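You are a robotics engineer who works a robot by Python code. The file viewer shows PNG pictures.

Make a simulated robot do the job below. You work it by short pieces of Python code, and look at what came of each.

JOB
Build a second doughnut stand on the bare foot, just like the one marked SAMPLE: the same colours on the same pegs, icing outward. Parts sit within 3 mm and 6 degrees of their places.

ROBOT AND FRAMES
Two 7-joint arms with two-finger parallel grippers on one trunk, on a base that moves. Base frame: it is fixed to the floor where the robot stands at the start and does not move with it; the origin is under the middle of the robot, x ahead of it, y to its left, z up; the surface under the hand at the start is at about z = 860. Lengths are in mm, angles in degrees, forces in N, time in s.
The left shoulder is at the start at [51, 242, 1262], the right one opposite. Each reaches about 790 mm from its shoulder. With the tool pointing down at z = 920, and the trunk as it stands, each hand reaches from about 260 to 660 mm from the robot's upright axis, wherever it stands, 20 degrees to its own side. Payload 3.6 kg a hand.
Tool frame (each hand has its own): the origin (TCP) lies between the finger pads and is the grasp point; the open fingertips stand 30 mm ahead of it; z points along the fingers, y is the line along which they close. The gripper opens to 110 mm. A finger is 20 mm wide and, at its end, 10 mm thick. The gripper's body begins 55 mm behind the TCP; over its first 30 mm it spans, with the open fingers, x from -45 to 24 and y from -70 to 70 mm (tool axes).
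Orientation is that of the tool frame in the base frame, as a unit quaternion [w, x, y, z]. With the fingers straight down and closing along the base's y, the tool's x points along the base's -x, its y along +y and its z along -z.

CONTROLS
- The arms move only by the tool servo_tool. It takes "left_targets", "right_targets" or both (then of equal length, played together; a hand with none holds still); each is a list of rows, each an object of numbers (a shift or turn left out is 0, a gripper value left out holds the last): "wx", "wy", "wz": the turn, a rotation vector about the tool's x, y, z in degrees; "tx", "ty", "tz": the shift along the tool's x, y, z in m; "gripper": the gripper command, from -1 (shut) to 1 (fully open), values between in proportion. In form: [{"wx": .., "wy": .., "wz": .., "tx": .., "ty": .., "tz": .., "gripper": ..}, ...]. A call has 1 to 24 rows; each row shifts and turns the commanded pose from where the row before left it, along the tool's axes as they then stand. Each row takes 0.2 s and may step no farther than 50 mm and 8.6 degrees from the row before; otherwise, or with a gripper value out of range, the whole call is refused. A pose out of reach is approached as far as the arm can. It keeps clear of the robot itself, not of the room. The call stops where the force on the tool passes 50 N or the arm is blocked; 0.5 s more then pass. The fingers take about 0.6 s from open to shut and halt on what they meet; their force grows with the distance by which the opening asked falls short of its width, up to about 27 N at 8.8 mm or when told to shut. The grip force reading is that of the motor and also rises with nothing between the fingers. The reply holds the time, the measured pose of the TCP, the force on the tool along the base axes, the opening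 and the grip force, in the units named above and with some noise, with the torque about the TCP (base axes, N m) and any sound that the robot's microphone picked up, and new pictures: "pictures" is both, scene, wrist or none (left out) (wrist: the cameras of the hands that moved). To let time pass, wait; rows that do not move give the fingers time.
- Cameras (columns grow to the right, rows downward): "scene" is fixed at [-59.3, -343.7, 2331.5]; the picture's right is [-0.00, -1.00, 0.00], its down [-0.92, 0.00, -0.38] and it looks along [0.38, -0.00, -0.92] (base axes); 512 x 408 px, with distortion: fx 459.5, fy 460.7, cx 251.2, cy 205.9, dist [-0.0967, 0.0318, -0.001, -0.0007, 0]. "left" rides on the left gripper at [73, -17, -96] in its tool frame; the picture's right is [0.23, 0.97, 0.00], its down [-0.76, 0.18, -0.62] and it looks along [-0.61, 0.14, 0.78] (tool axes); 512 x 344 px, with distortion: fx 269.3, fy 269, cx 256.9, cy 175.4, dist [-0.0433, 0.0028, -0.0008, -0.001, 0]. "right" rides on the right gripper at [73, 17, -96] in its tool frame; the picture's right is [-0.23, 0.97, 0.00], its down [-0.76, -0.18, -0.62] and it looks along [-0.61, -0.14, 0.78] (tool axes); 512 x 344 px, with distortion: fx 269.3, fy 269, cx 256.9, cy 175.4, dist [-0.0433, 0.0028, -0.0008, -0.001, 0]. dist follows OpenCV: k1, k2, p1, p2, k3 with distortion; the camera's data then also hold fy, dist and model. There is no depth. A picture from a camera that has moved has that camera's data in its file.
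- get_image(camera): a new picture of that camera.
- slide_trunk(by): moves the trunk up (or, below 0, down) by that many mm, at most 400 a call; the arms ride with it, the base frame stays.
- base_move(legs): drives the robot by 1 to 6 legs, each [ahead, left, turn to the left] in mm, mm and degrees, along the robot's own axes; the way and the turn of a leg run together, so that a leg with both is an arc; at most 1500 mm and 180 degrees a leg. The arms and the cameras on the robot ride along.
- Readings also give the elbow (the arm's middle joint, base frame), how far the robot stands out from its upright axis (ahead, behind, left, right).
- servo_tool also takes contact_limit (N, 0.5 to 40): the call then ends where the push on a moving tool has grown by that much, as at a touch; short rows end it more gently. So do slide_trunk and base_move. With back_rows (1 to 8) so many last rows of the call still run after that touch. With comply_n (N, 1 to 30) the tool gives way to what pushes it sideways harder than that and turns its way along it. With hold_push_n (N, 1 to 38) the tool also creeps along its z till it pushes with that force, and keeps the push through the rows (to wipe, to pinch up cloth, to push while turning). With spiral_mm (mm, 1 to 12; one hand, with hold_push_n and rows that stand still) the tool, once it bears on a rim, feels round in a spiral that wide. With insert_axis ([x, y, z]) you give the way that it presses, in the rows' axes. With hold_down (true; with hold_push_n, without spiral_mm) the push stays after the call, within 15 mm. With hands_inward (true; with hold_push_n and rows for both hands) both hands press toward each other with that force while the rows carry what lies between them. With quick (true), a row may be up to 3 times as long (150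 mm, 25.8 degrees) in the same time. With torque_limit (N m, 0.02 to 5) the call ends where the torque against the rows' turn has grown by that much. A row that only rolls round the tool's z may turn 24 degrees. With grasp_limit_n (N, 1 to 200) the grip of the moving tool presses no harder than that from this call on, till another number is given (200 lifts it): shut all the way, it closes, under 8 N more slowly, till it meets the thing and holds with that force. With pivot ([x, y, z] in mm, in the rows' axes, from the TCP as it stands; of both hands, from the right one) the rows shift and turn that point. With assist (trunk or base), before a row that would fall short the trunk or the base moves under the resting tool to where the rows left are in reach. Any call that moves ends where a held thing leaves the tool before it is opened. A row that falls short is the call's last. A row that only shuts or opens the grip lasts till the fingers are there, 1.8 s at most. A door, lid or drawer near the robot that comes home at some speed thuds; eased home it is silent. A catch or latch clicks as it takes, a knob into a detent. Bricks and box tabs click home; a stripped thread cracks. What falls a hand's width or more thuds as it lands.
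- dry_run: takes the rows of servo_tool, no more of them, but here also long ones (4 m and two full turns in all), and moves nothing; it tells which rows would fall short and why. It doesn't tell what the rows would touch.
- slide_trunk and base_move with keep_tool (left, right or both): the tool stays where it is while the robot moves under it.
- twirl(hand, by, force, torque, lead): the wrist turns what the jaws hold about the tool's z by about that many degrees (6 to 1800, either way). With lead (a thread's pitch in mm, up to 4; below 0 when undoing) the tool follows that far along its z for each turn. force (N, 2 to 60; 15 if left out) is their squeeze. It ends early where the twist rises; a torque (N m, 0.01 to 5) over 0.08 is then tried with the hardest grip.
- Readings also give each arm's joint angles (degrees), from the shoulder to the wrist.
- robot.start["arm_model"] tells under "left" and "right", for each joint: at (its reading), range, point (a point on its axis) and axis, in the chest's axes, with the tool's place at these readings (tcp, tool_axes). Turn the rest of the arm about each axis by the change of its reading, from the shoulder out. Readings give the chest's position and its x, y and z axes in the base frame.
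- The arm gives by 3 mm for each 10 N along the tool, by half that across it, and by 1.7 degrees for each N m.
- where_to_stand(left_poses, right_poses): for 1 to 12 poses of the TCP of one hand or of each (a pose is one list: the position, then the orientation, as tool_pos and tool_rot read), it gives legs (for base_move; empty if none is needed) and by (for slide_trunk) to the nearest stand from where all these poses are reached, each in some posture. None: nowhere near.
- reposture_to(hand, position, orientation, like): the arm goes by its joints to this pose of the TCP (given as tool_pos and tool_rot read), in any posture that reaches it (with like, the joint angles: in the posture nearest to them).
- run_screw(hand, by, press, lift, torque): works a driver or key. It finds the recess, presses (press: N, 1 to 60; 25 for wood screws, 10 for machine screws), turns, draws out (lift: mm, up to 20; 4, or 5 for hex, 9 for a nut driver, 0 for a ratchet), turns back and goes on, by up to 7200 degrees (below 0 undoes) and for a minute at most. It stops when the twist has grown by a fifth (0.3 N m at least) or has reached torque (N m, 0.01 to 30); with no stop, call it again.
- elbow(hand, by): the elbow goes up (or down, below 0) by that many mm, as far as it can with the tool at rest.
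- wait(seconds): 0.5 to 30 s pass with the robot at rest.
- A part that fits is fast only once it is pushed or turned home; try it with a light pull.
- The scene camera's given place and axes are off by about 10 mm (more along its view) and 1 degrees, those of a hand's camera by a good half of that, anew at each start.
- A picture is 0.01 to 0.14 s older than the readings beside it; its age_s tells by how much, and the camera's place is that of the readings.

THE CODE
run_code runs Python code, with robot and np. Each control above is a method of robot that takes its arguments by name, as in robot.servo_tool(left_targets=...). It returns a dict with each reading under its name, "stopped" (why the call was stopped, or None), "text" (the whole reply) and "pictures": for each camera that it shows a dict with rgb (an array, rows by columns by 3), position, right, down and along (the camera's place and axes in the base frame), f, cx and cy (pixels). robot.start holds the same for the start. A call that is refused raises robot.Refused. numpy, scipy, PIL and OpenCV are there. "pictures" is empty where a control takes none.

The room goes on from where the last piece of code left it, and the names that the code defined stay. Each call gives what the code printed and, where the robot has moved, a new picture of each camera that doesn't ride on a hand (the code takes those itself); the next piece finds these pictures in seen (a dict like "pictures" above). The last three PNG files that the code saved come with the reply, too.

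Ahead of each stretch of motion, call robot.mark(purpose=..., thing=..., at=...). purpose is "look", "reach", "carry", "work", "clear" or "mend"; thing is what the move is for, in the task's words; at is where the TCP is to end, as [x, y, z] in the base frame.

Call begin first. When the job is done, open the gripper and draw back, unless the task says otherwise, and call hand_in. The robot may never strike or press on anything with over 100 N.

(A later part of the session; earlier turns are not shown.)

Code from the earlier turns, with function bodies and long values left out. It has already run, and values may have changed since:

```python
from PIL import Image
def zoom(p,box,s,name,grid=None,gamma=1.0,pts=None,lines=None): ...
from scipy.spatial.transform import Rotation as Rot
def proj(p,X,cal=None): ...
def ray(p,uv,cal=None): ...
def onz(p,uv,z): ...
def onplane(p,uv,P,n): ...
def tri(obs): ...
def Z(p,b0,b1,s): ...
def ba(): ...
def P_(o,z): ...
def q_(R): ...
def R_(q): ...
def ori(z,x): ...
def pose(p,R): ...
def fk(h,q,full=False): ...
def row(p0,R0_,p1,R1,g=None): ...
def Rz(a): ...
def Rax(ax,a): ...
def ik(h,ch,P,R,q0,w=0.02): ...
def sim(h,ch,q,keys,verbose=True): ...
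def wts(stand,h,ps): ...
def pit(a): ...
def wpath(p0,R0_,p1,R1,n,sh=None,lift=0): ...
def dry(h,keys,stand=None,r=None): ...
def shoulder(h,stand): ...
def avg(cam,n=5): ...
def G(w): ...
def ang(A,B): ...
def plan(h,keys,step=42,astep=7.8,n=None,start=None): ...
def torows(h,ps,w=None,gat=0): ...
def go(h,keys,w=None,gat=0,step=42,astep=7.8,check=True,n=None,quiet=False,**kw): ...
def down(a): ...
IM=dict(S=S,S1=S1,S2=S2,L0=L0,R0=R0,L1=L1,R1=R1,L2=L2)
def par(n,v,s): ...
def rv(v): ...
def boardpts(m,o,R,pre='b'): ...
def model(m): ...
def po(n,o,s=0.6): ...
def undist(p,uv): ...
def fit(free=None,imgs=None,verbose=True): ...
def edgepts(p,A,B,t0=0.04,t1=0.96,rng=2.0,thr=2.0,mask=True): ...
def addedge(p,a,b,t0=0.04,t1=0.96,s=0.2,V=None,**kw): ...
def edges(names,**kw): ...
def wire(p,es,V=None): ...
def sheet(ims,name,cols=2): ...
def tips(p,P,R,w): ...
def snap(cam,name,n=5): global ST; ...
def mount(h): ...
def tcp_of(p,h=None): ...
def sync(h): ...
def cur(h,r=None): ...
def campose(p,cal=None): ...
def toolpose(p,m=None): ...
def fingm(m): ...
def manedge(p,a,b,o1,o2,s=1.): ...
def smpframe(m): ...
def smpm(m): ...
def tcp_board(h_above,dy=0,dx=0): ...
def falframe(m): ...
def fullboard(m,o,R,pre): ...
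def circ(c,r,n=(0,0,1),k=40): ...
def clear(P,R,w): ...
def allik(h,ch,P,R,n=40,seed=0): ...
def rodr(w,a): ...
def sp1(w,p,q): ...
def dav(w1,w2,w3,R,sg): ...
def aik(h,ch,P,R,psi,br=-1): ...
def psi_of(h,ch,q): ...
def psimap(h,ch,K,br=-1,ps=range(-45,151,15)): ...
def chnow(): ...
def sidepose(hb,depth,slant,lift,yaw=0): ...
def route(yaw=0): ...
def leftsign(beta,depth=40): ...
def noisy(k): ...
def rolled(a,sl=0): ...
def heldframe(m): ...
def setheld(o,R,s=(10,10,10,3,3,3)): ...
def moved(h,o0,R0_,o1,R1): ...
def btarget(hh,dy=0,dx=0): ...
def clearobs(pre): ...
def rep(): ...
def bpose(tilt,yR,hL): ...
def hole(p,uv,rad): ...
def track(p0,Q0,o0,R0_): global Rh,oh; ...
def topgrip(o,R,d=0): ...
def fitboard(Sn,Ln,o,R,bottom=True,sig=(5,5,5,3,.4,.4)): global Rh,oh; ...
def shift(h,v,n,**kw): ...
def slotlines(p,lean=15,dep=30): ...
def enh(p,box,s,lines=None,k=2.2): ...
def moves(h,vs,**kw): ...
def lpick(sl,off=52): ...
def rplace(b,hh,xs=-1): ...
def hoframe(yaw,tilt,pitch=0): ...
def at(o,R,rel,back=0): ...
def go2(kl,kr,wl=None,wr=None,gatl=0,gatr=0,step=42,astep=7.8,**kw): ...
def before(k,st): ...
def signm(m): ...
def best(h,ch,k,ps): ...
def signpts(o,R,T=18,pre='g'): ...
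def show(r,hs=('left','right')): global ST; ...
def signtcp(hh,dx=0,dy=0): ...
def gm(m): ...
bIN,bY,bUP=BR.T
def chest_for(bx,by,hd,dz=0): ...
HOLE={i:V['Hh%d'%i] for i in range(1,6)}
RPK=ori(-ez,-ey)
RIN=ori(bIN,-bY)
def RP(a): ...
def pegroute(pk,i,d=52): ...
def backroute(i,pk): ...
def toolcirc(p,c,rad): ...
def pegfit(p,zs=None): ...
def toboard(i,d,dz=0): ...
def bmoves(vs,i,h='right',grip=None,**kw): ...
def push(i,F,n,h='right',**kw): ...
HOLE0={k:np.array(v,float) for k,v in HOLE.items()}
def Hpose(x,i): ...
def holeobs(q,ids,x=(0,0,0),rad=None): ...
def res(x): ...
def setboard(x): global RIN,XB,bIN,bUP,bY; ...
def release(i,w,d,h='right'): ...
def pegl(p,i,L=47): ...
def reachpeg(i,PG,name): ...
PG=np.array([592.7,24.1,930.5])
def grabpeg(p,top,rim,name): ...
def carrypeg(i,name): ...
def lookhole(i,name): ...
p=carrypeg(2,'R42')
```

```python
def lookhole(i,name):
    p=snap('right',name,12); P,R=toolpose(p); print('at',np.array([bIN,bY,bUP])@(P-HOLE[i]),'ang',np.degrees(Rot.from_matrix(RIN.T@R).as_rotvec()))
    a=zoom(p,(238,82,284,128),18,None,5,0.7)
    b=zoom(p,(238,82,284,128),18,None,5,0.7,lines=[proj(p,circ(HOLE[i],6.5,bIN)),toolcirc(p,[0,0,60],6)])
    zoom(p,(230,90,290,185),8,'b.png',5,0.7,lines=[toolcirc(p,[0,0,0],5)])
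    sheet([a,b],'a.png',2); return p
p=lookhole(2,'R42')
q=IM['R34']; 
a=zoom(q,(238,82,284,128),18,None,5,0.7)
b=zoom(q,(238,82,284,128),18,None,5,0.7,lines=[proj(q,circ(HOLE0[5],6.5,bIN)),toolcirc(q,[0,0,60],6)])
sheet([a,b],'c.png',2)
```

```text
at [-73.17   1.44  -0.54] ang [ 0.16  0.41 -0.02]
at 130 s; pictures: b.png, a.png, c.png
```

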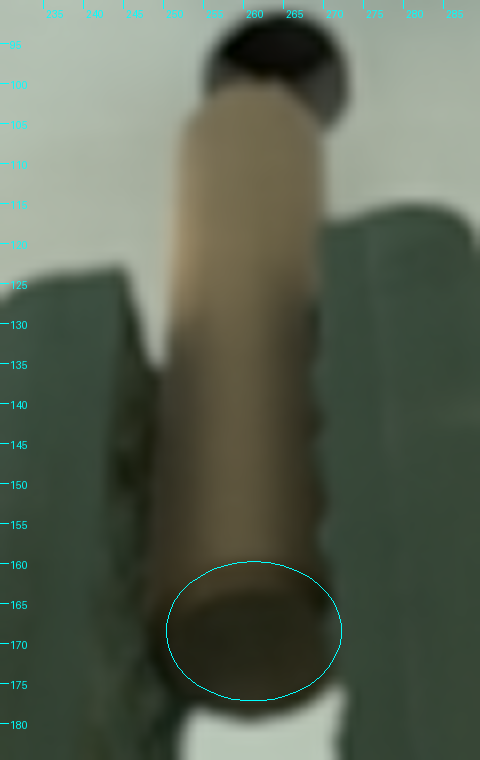

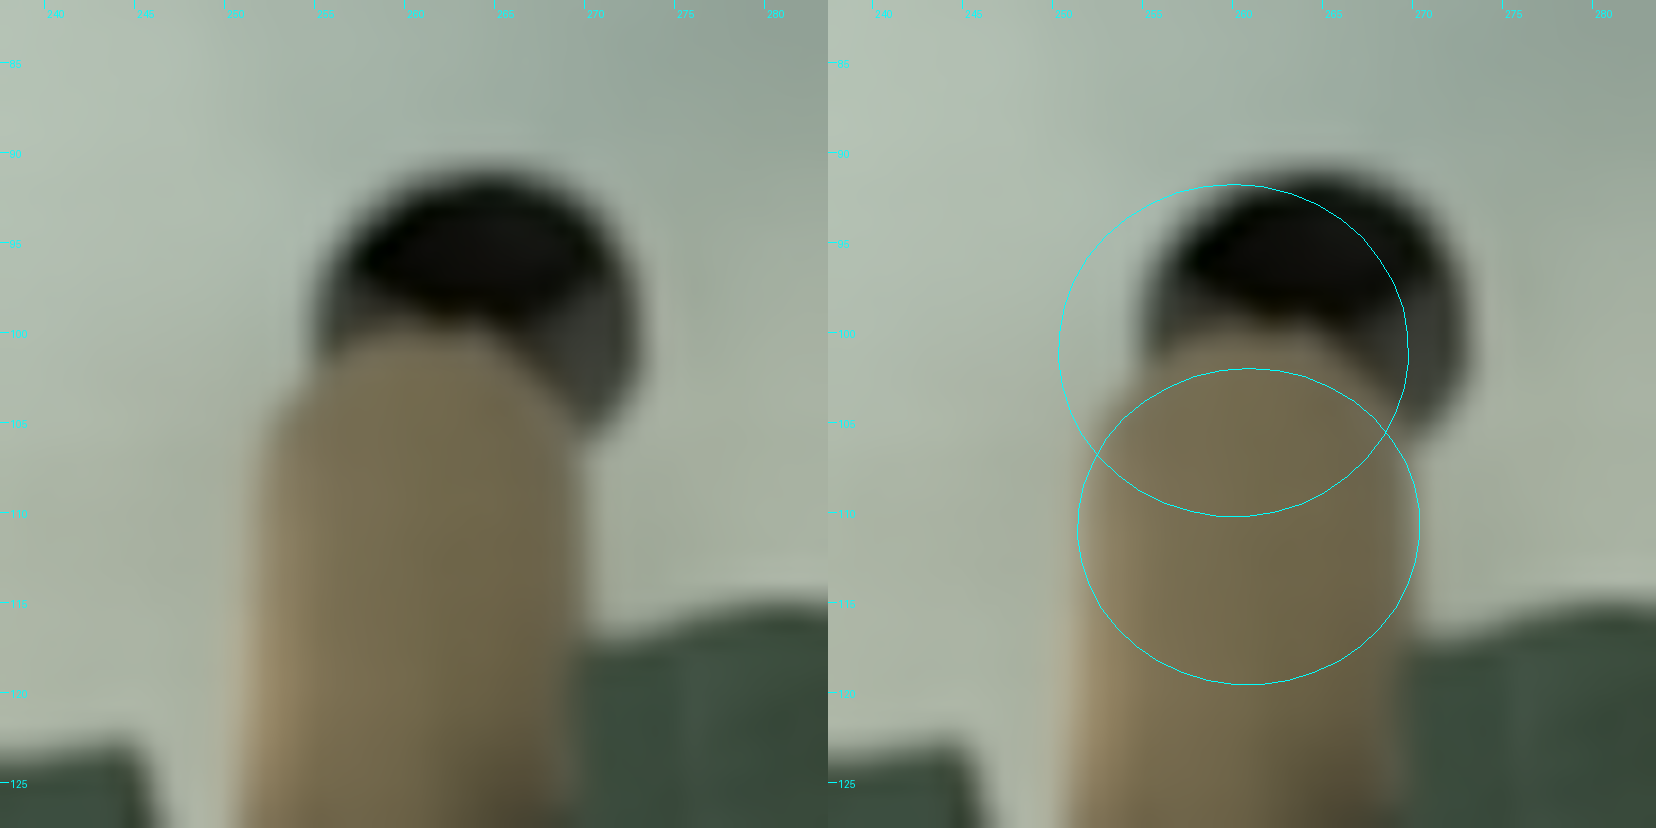

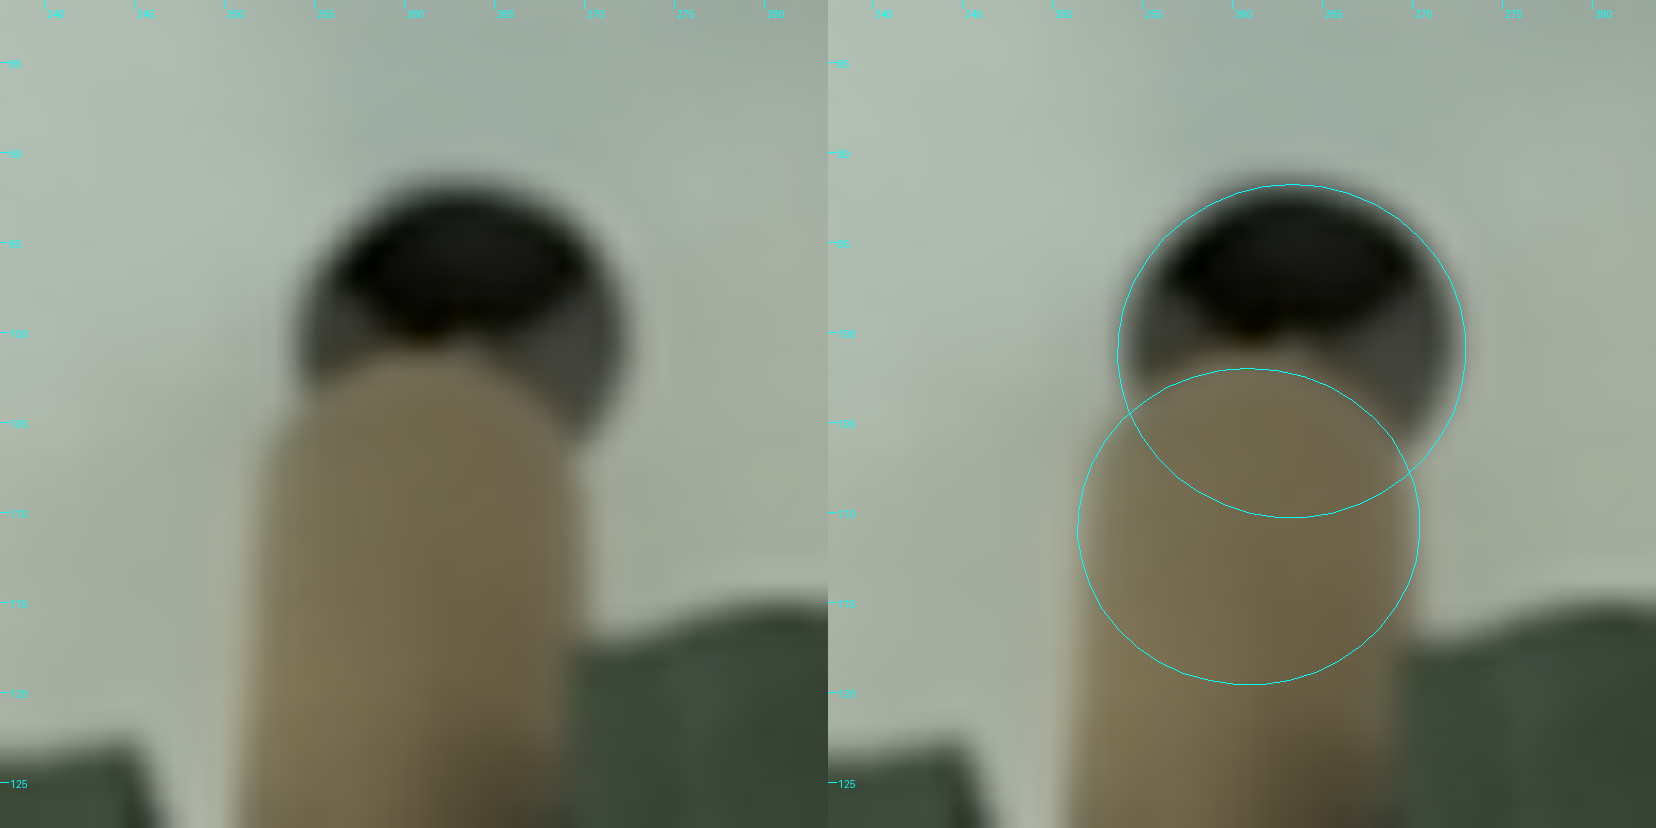

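```python
def aim(p,i,huv,tuv,top=(260.8,170.6),ztop=-1.0):
    P,R=toolpose(p); T=onplane(p,np.array(tuv,float),P+R[:,2]*60.5,R[:,2]); U=onplane(p,np.array(top,float),P+R[:,2]*ztop,R[:,2])
    H=onplane(p,np.array(huv,float),HOLE[i],bIN); B=np.array([bIN,bY,bUP]); d=(T-U)/np.linalg.norm(T-U)
    print('tip tool',R.T@(T-P),'top tool',R.T@(U-P),'hole-tip',B@(H-T),'hole-model',B@(H-HOLE[i]),'dir deg',np.degrees(B@d)[1:])
    return P,R,T,H,d
def closein(p,i,huv,tuv,gap=4.5,k=0.7,**kw):
    P,R,T,H,d=aim(p,i,huv,tuv,**kw)
    Q=Rot.from_rotvec(np.cross(d,bIN)*k).as_matrix(); T1=H-gap*bIN; P1=T1-Q@(T-P); R1=Q@R
    rw=row(P,R,P1,R1); print(rw)
    r=robot.servo_tool(right_targets=[rw]); show(r,('right',)); return r
_=aim(IM['R34'],5,(263.3,100.6),(260.8,109.6))
closein(p,2,(264.1,99.9),(261.1,108.0))
p=lookhole(2,'R43')
```

```text
tip tool [ 0.7   0.09 60.5 ] top tool [-0.26 -0.29 -1.  ] hole-tip [19.22  2.1  -1.21] hole-model [ 0.    3.02 -1.24] dir deg [-2.35 -0.29]
tip tool [ 1.71  0.51 60.5 ] top tool [-0.26 -0.29 -1.  ] hole-tip [12.68  0.41 -1.95] hole-model [-0.   -0.29 -2.83] dir deg [-2.25 -0.59]
{'tx': 0.0011945421562207818, 'ty': 0.0024041488246082767, 'tz': 0.008150160118845708, 'wx': 0.4118638387687419, 'wy': -1.574684854817514, 'wz': 0.007223979980403372}
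stopped: None t 130.5
right [ 391.67 -521.26 1067.87] F [0.3, -0.3, 0.0] T [-0.03, 0.03, -0.01] w 11.3 27.4 q [140.8, 124.0, -119.8, 90.0, 129.3, -43.1, -131.6] el [-33.5, -368.6, 1091.6]
at [-65.4    0.76  -1.58] ang [ 0.7  -1.52 -0.08]
at 130 s; pictures: scene, b.png, a.png
```

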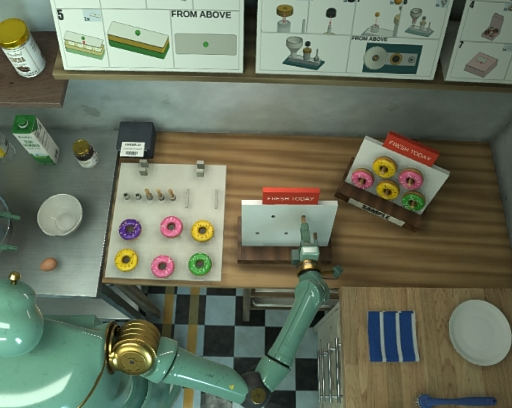

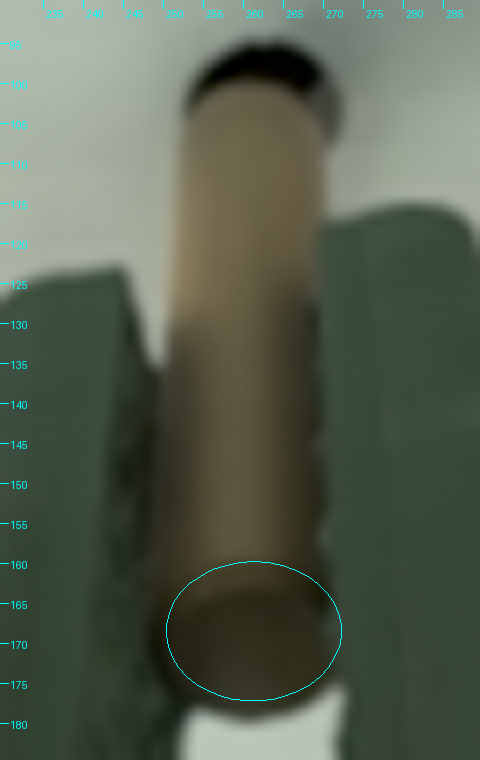

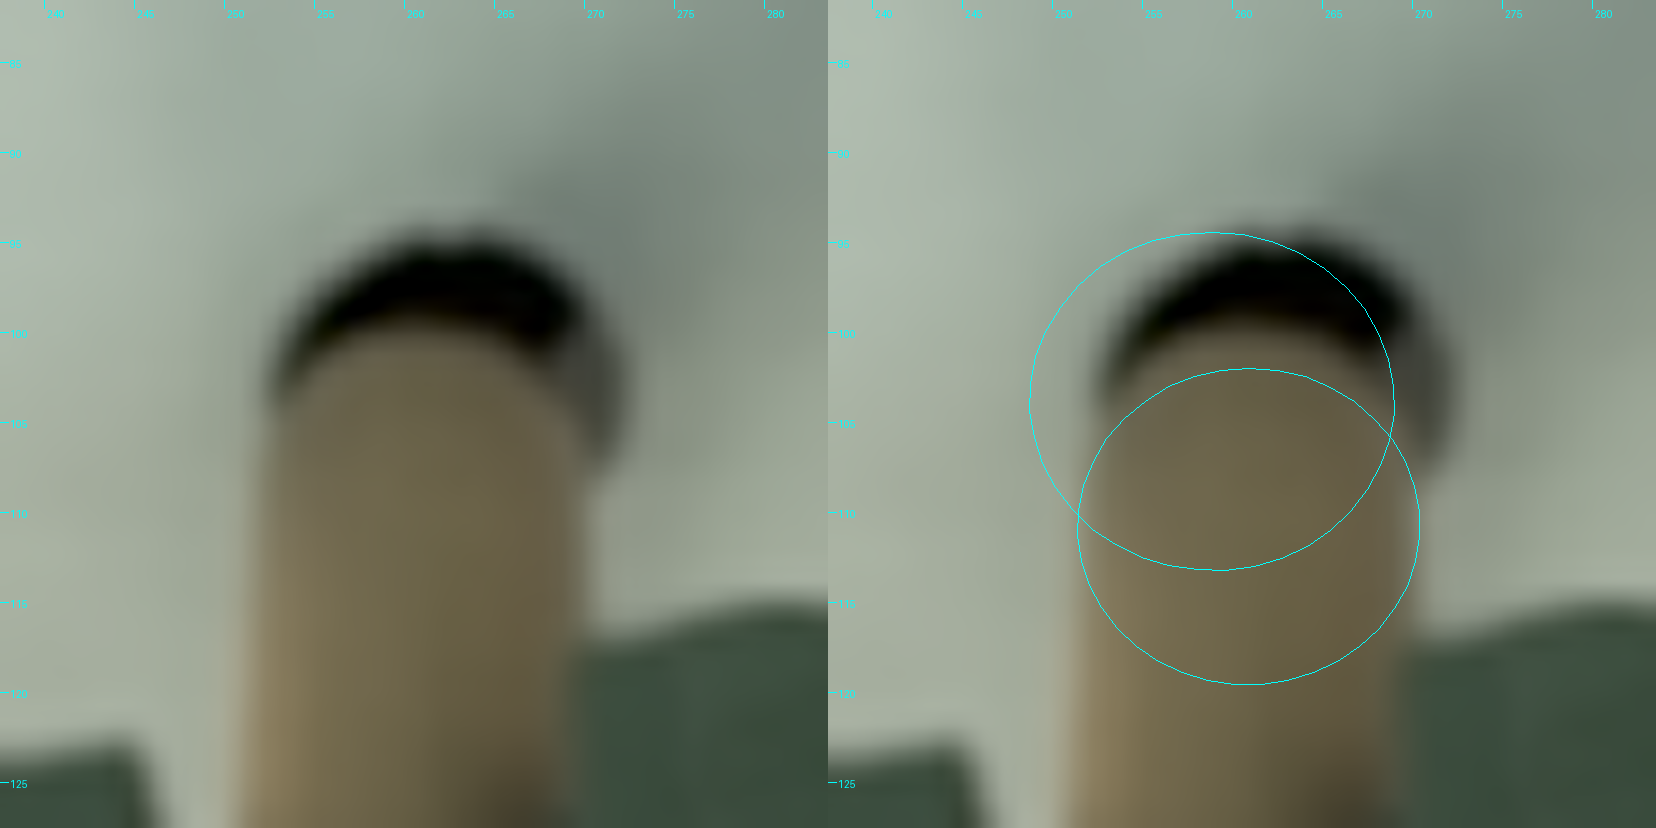

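```python
def insertpeg(p,i,huv,tuv,name,lim=5,**kw):
    P,R,T,H,d=aim(p,i,huv,tuv,**kw); e=np.array([bIN,bY,bUP])@(H-T)
    L=e[0]+14.0  # to the bottom
    vs=[(2,e[1],e[2])]+[((L-3.5)/5,0,0)]*5+[(1.2,0,0)]*4
    r=bmoves(vs,i,contact_limit=lim)
    return seat(i,name)
def seat(i,name):
    q=snap('right',name,8)
    zoom(q,(240,95,285,140),18,'b.png',5,0.7,lines=[toolcirc(q,[TX,0,d],6.3) for d in (47,50)])
    return q
TX=1.2
q=insertpeg(p,2,(262.4,103.5),(260.9,108.0),'R44')
```

```text
tip tool [ 1.74  0.39 60.5 ] top tool [-0.26 -0.29 -1.  ] hole-tip [ 4.88 -0.5  -1.08] hole-model [ 0.    0.13 -2.3 ] dir deg [-0.35  0.07]
stopped: stopped in row 10 (right hand): the force on the tool changed by as much as was asked; the commanded pose now lies on the row's line, as far along as the tool got t 132.9
right [ 408.57 -521.81 1061.44] F [-2.1, 0.0, 1.9] T [0.01, -0.02, 0.01] w 11.3 27.5 q [143.6, 122.0, -123.8, 87.7, 129.5, -41.2, -133.2] el [-20.9, -373.7, 1092.8]
  moved [18.02 -0.57 -1.44] F [-2.55  0.    1.24] at [-47.49  -0.55  -2.5 ]
at 133 s; pictures: scene, b.png
```

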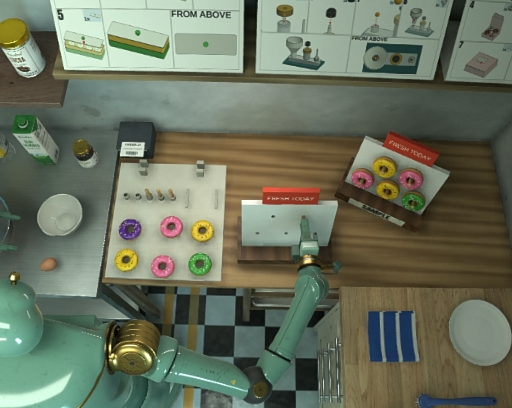

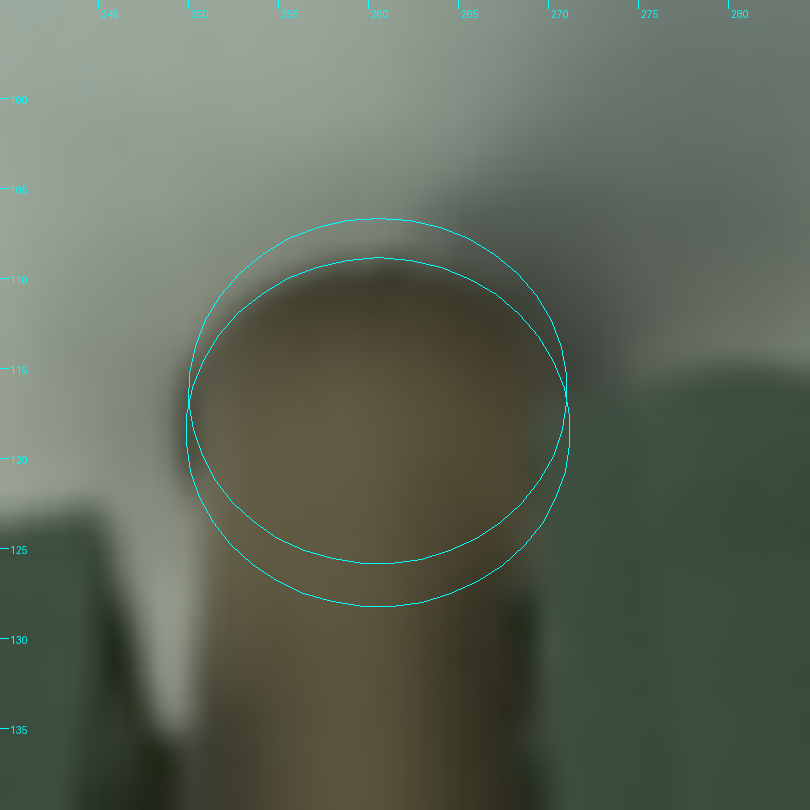

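```python
r=release(2,36,54)
p=snap('right','R45',8)
zoom(p,(150,20,400,240),4,'b.png',20,0.8,lines=pegl(p,2)+pegl(p,5)); holeobs(p,(1,3,4),XB)
PG=np.array([592.3,-15.6,930.5])
p=reachpeg(2,PG+[1.5,1,0],'R46')
```

```text
stopped: None t 134.2
right [ 357.9  -525.36 1075.11] F [0.0, -0.3, 0.0] T [0.0, 0.04, 0.0] w 36.5 0.1 q [137.4, 128.5, -113.6, 92.4, 131.1, -47.9, -131.0] el [-57.6, -358.9, 1087.7]
R45 1 [279.76 176.78] 5.6 res [ 0.82 -1.24]
R45 3 [352.64 201.91] 8.4 res [-15.89   5.01]
R45 4 [372.91 119.36] 7.2 res [ 0.76 -0.9 ]
stopped: None t 138.5
right [590.   -13.97 926.54] F [-0.7, -0.5, 0.2] T [0.0, -0.01, -0.01] w 36.5 0.1 q [85.2, 23.2, -84.9, 62.2, 112.2, -102.8, -15.9] el [357.7, -178.8, 1147.6]
  rows 19 miss [-3.8   0.63 -3.96] 0.28 []
at 138 s; pictures: scene, b.png, a.png
```

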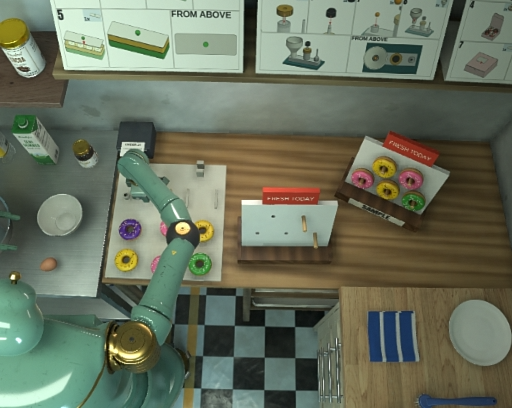

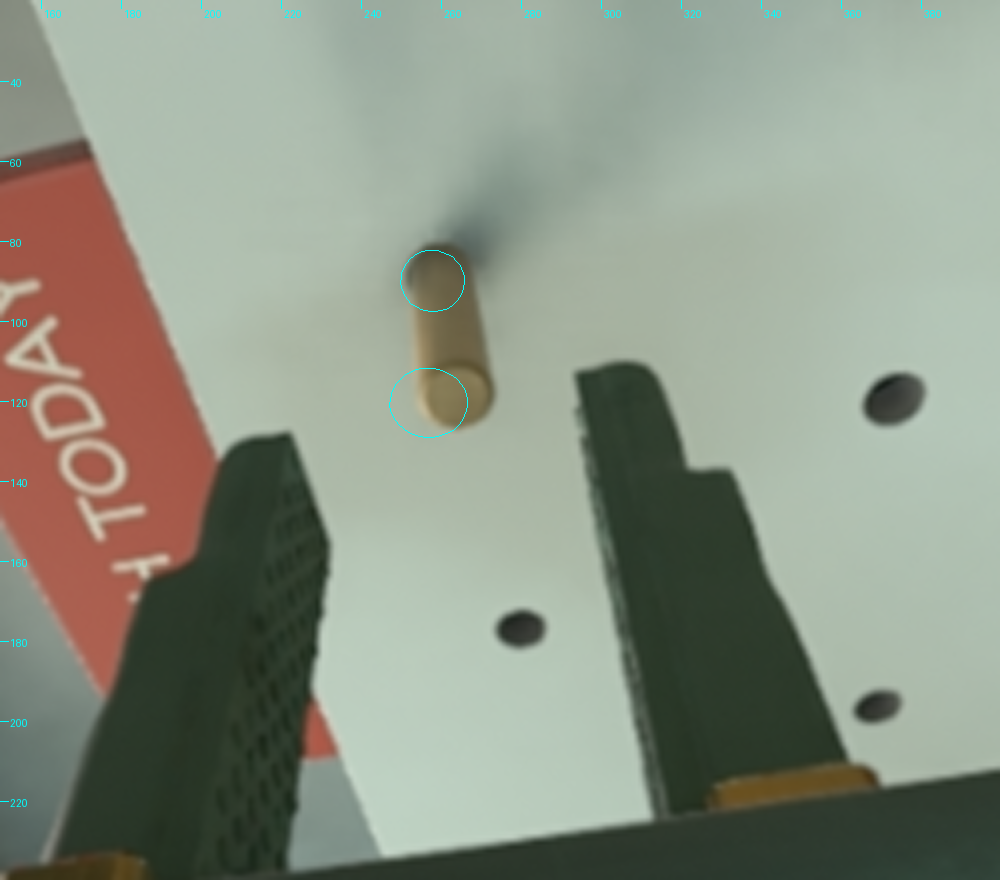

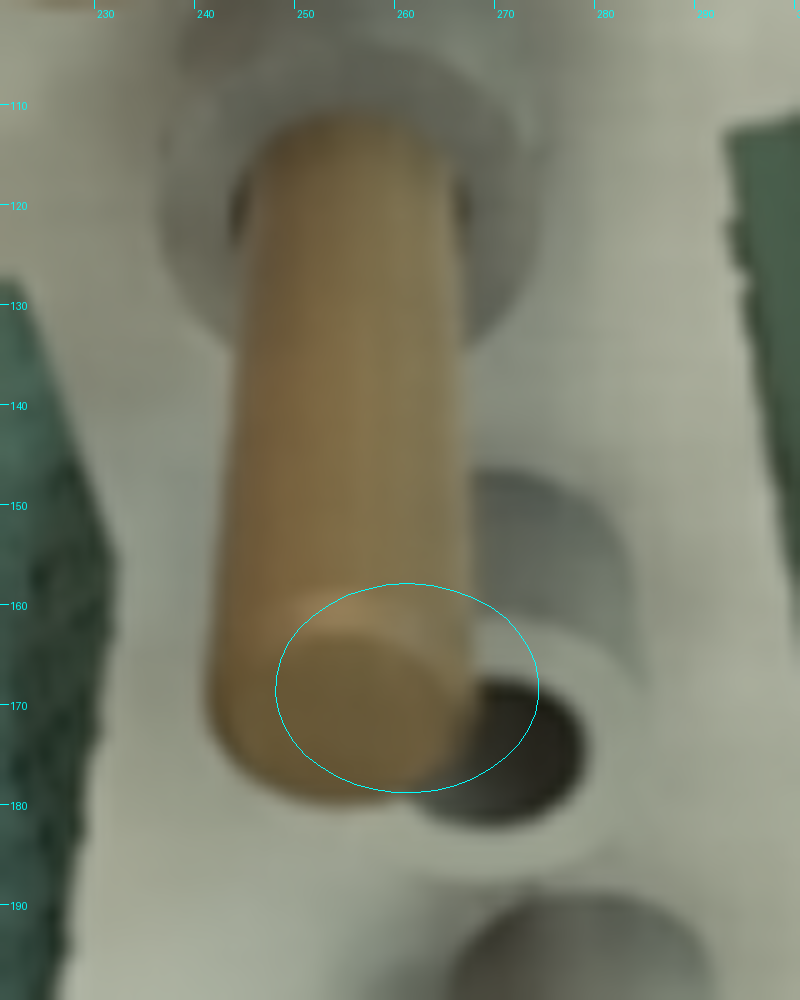

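```python
q=grabpeg(p,(338,715),(350,208),'R47')
Image.open('a.png').save('c.png')
HC=-2.0*bUP-1.0*bY
p=carrypeg(4,'R48')
```

```text
top [ 3.03 -2.45 -4.84] rim [ 3.52 -2.4  41.66] [592.6  -17.64 930.5 ]
stopped: None t 139.6
right [593.76 -16.68 932.64] F [-1.1, 2.3, 0.9] T [0.01, 0.05, 0.03] w 11.0 26.6 q [85.7, 22.9, -84.6, 61.1, 113.0, -103.6, -16.5] el [355.1, -180.3, 1149.5]
19
stopped: None t 143.9
right [ 365.04 -476.77  988.68] F [-0.7, 0.4, -1.2] T [0.01, 0.01, -0.04] w 11.0 26.9 q [138.3, 133.9, -128.3, 98.8, 126.6, -31.9, -141.8] el [-71.1, -342.6, 1066.7]
  rows 19 miss [3.69 0.76 1.58] 0.2 []
at [-68.69  -0.52  -0.04] ang [-0.17 -0.18 -0.03]
at 144 s; pictures: scene, c.png, b.png, a.png
```

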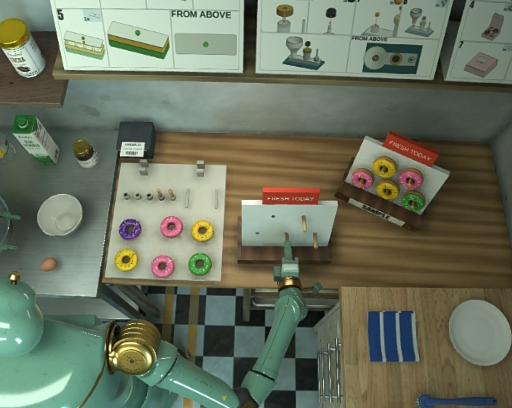

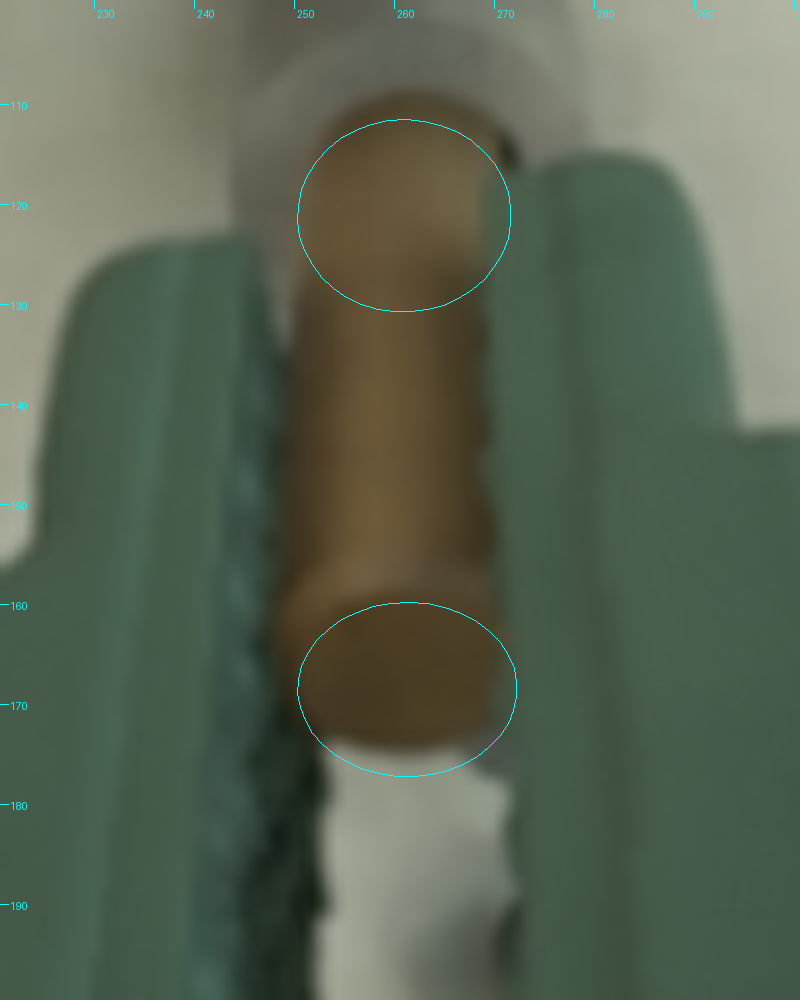

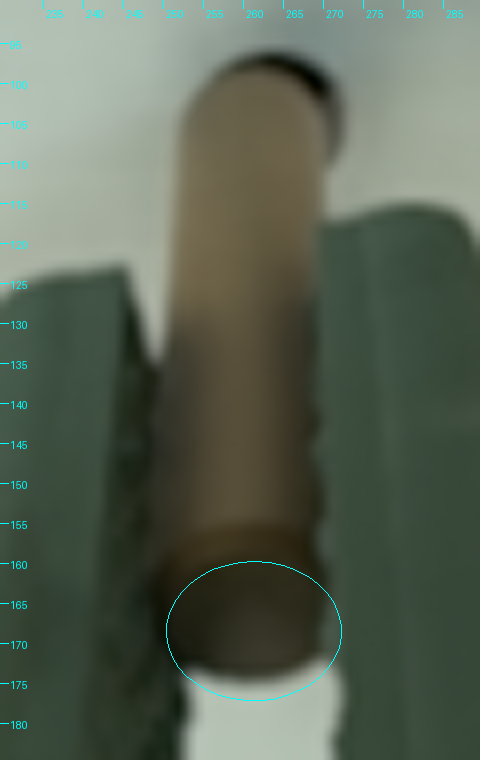

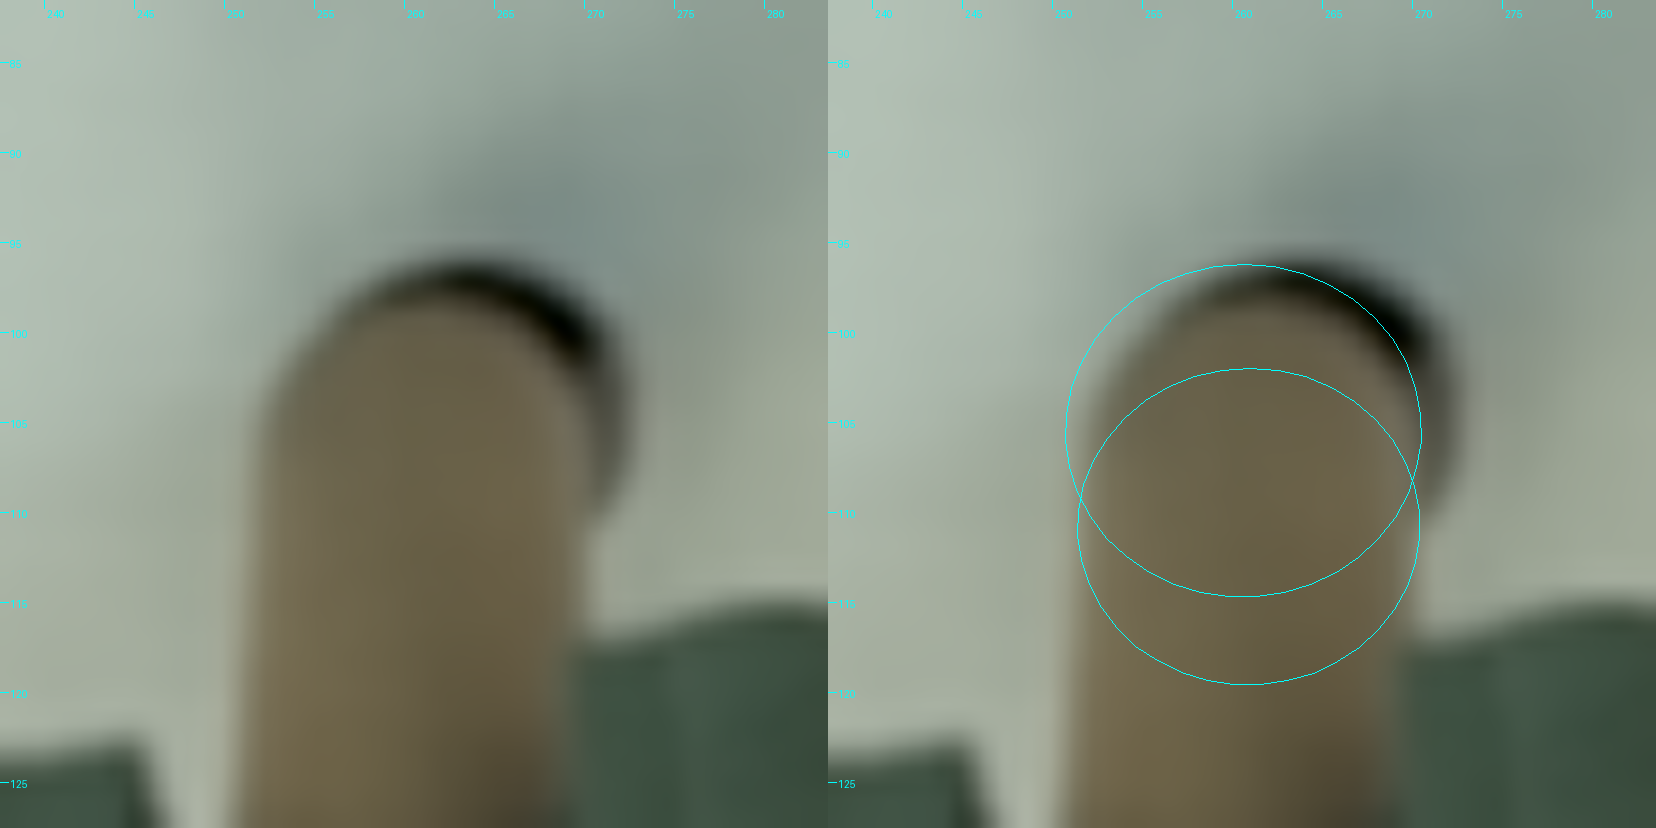

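```python
def aim(p,i,huv,tuv,top=(260.8,170.6),ztop=-1.0):
    P,R=toolpose(p); T=onplane(p,np.array(tuv,float),P+R[:,2]*(61.5+ztop),R[:,2]); U=onplane(p,np.array(top,float),P+R[:,2]*ztop,R[:,2])
    H=onplane(p,np.array(huv,float),HOLE[i],bIN); B=np.array([bIN,bY,bUP]); d=(T-U)/np.linalg.norm(T-U)
    print('tip tool',R.T@(T-P),'top tool',R.T@(U-P),'hole-tip',B@(H-T),'hole-model',B@(H-HOLE[i]),'dir deg',np.degrees(B@d)[1:])
    return P,R,T,H,d
_=aim(p,4,(263.1,104.9),(261.0,106.6),top=(260.8,166.2),ztop=1.5)
print(toolpose(IM['R47'])[0],toolpose(IM['R41'])[0])
holeobs(p,(1,3),XB); zoom(p,None,3,'a.png',50)
```

```text
tip tool [ 1.53  0.41 63.  ] top tool [ 0.34 -0.15  1.5 ] hole-tip [ 5.69  1.69 -1.07] hole-model [-0.   -0.16 -1.71] dir deg [-0.93 -0.69]
[593.51 -16.97 932.18] [593.51  23.68 929.37]
R48 1 [172.11 177.59] 6.7 res [ 2.28 -1.28]
R48 3 none
at 144 s; pictures: a.png
```

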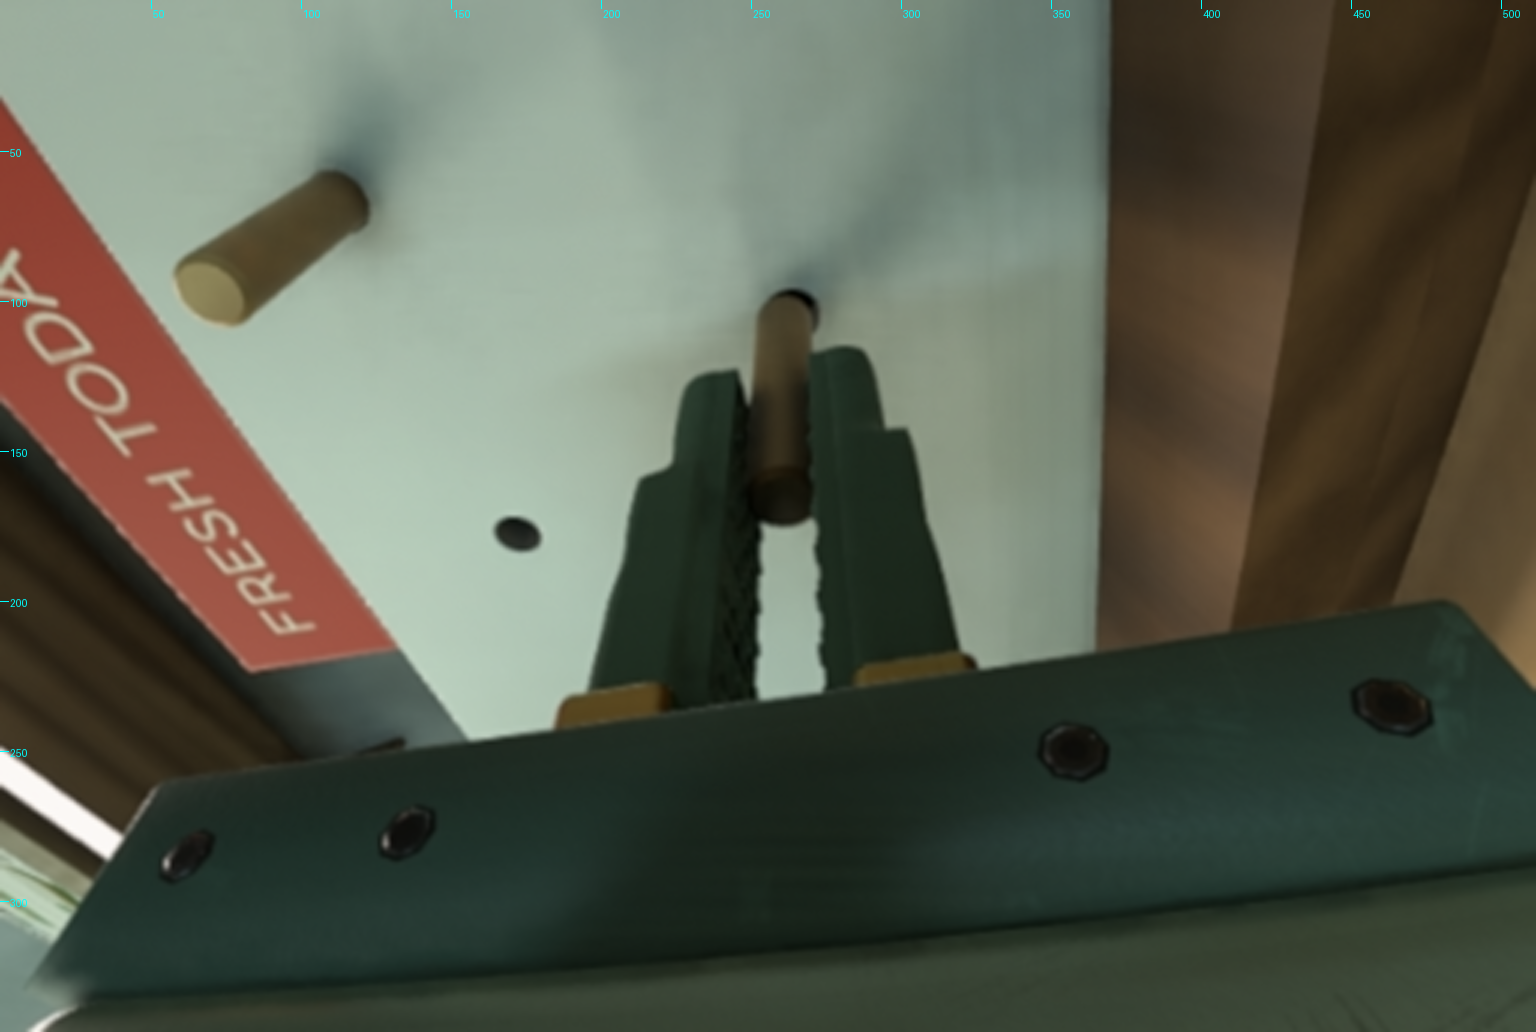

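```python
q=insertpeg(p,4,(263.1,104.8),(261.0,106.6),'R49',top=(260.8,166.2),ztop=1.7)
```

```text
tip tool [ 1.44  0.39 63.2 ] top tool [ 0.2  -0.18  1.7 ] hole-tip [ 5.49  1.53 -1.11] hole-model [ 0.   -0.23 -1.72] dir deg [-0.98 -0.7 ]
stopped: stopped in row 10 (right hand): the force on the tool changed by as much as was asked; the commanded pose now lies on the row's line, as far along as the tool got t 146.6
right [ 381.22 -475.63  982.54] F [-3.1, -0.7, 0.5] T [-0.01, 0.12, -0.08] w 11.0 27.2 q [141.2, 132.1, -131.8, 97.3, 125.0, -29.5, -141.9] el [-60.5, -343.9, 1060.3]
  moved [17.26  1.12 -1.37] F [-3.12 -0.7  -0.39] at [-51.64   0.88  -0.83]
at 147 s; pictures: scene, b.png
```

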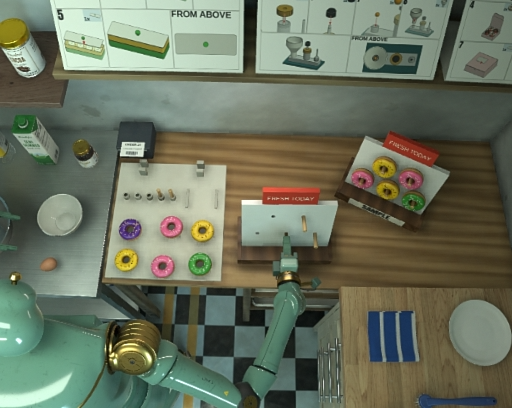

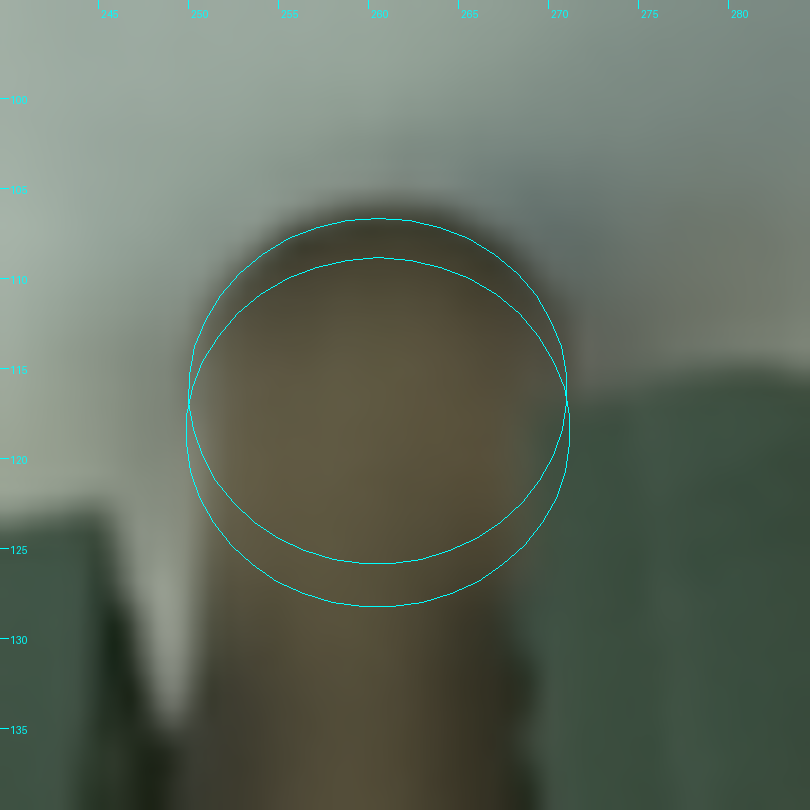

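```python
r=release(4,36,50)
p=snap('right','R50',8)
zoom(p,(50,20,350,240),4,'b.png',20,0.8,lines=pegl(p,2)+pegl(p,4)); holeobs(p,(1,3),XB)
PG=np.array([591.8,-57,930.5])
p=reachpeg(4,PG+[1.5,0,1],'R51')
```

```text
stopped: None t 147.9
right [ 334.98 -472.67  994.88] F [0.3, 0.1, 0.5] T [0.01, 0.02, 0.0] w 35.8 0.0 q [135.4, 138.6, -123.4, 102.2, 128.0, -36.0, -141.6] el [-93.6, -323.2, 1062.1]
R50 1 [177.37 152.06] 6.2 res [ 3.54 -0.73]
R50 3 [280.48 174.85] 5.9 res [ 3.13 -0.11]
stopped: None t 151.9
right [592.47 -58.02 931.2 ] F [-0.4, 0.4, -0.3] T [-0.02, -0.05, 0.01] w 35.8 0.1 q [84.1, 28.5, -82.0, 64.0, 111.4, -104.2, -19.0] el [344.6, -207.4, 1148.8]
  rows 17 miss [-0.83 -1.02 -0.3 ] 0.27 []
at 152 s; pictures: scene, b.png, a.png
```

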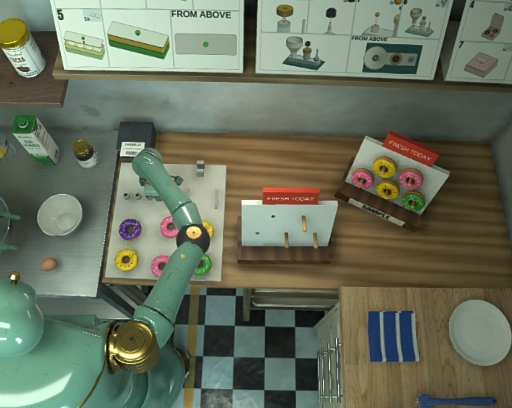

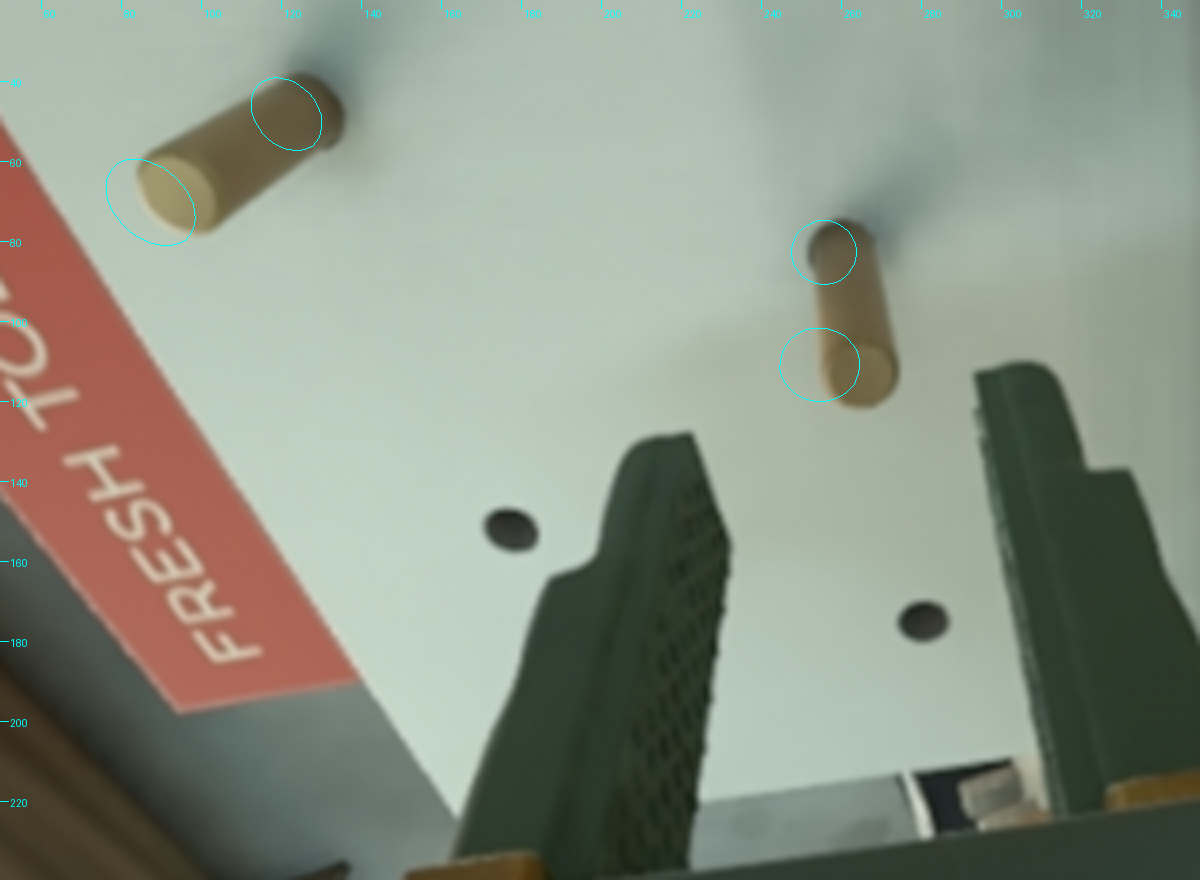

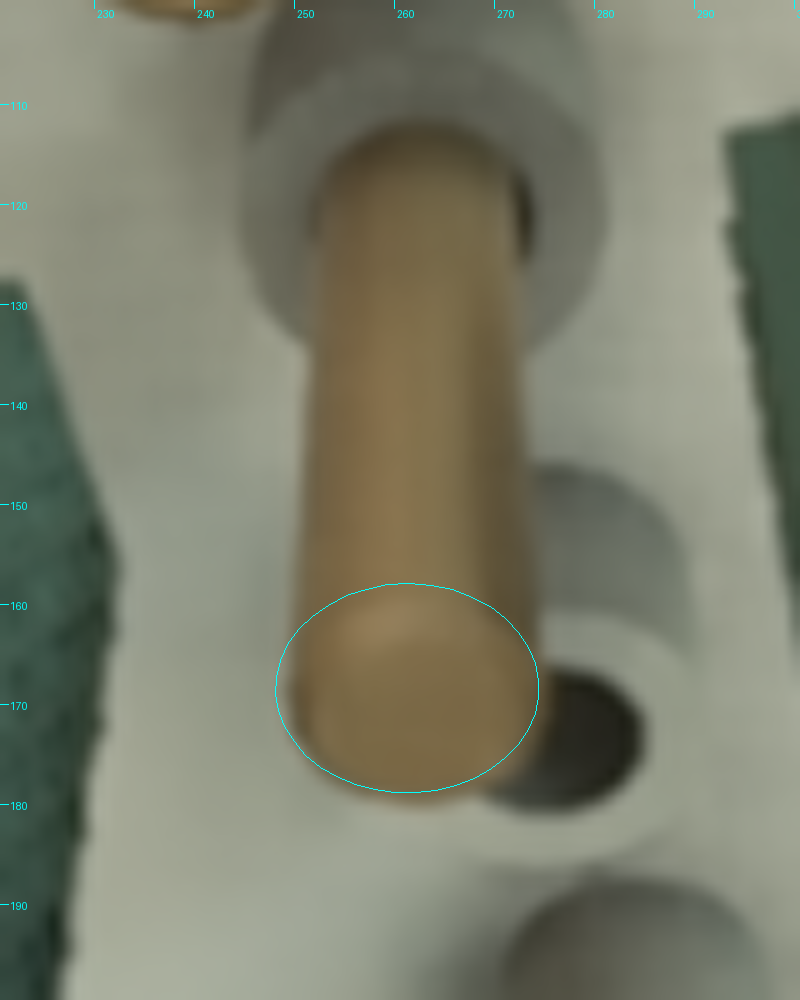

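```python
q=grabpeg(p,(420,718),(423,215),'R52'); print(toolpose(q)[0])
Image.open('a.png').save('c.png')
HC=-3.0*bUP-0.5*bY-1*bIN
p=carrypeg(1,'R53')
```

```text
top [-1.62  0.23 -0.01] rim [-0.29  1.07 46.49] [592.24 -55.41 930.5 ]
stopped: None t 152.6
right [592.12 -57.95 931.4 ] F [-0.3, 1.5, 0.0] T [0.0, 0.01, 0.01] w 10.9 27.6 q [84.1, 28.7, -82.0, 64.5, 111.5, -104.2, -18.7] el [346.4, -208.7, 1144.8]
[591.84 -57.6  931.3 ]
17
stopped: None t 156.5
right [ 384.47 -434.37 1069.64] F [0.5, 0.3, 0.2] T [0.0, 0.01, 0.0] w 10.9 27.4 q [120.3, 126.8, -114.6, 113.6, 107.2, -21.4, -112.4] el [-79.1, -363.4, 1131.6]
  rows 17 miss [ 0.64 -2.34  1.65] 0.15 []
at [-72.49  -2.51  -1.5 ] ang [-0.1  -0.07  0.02]
at 156 s; pictures: scene, c.png, b.png, a.png
```

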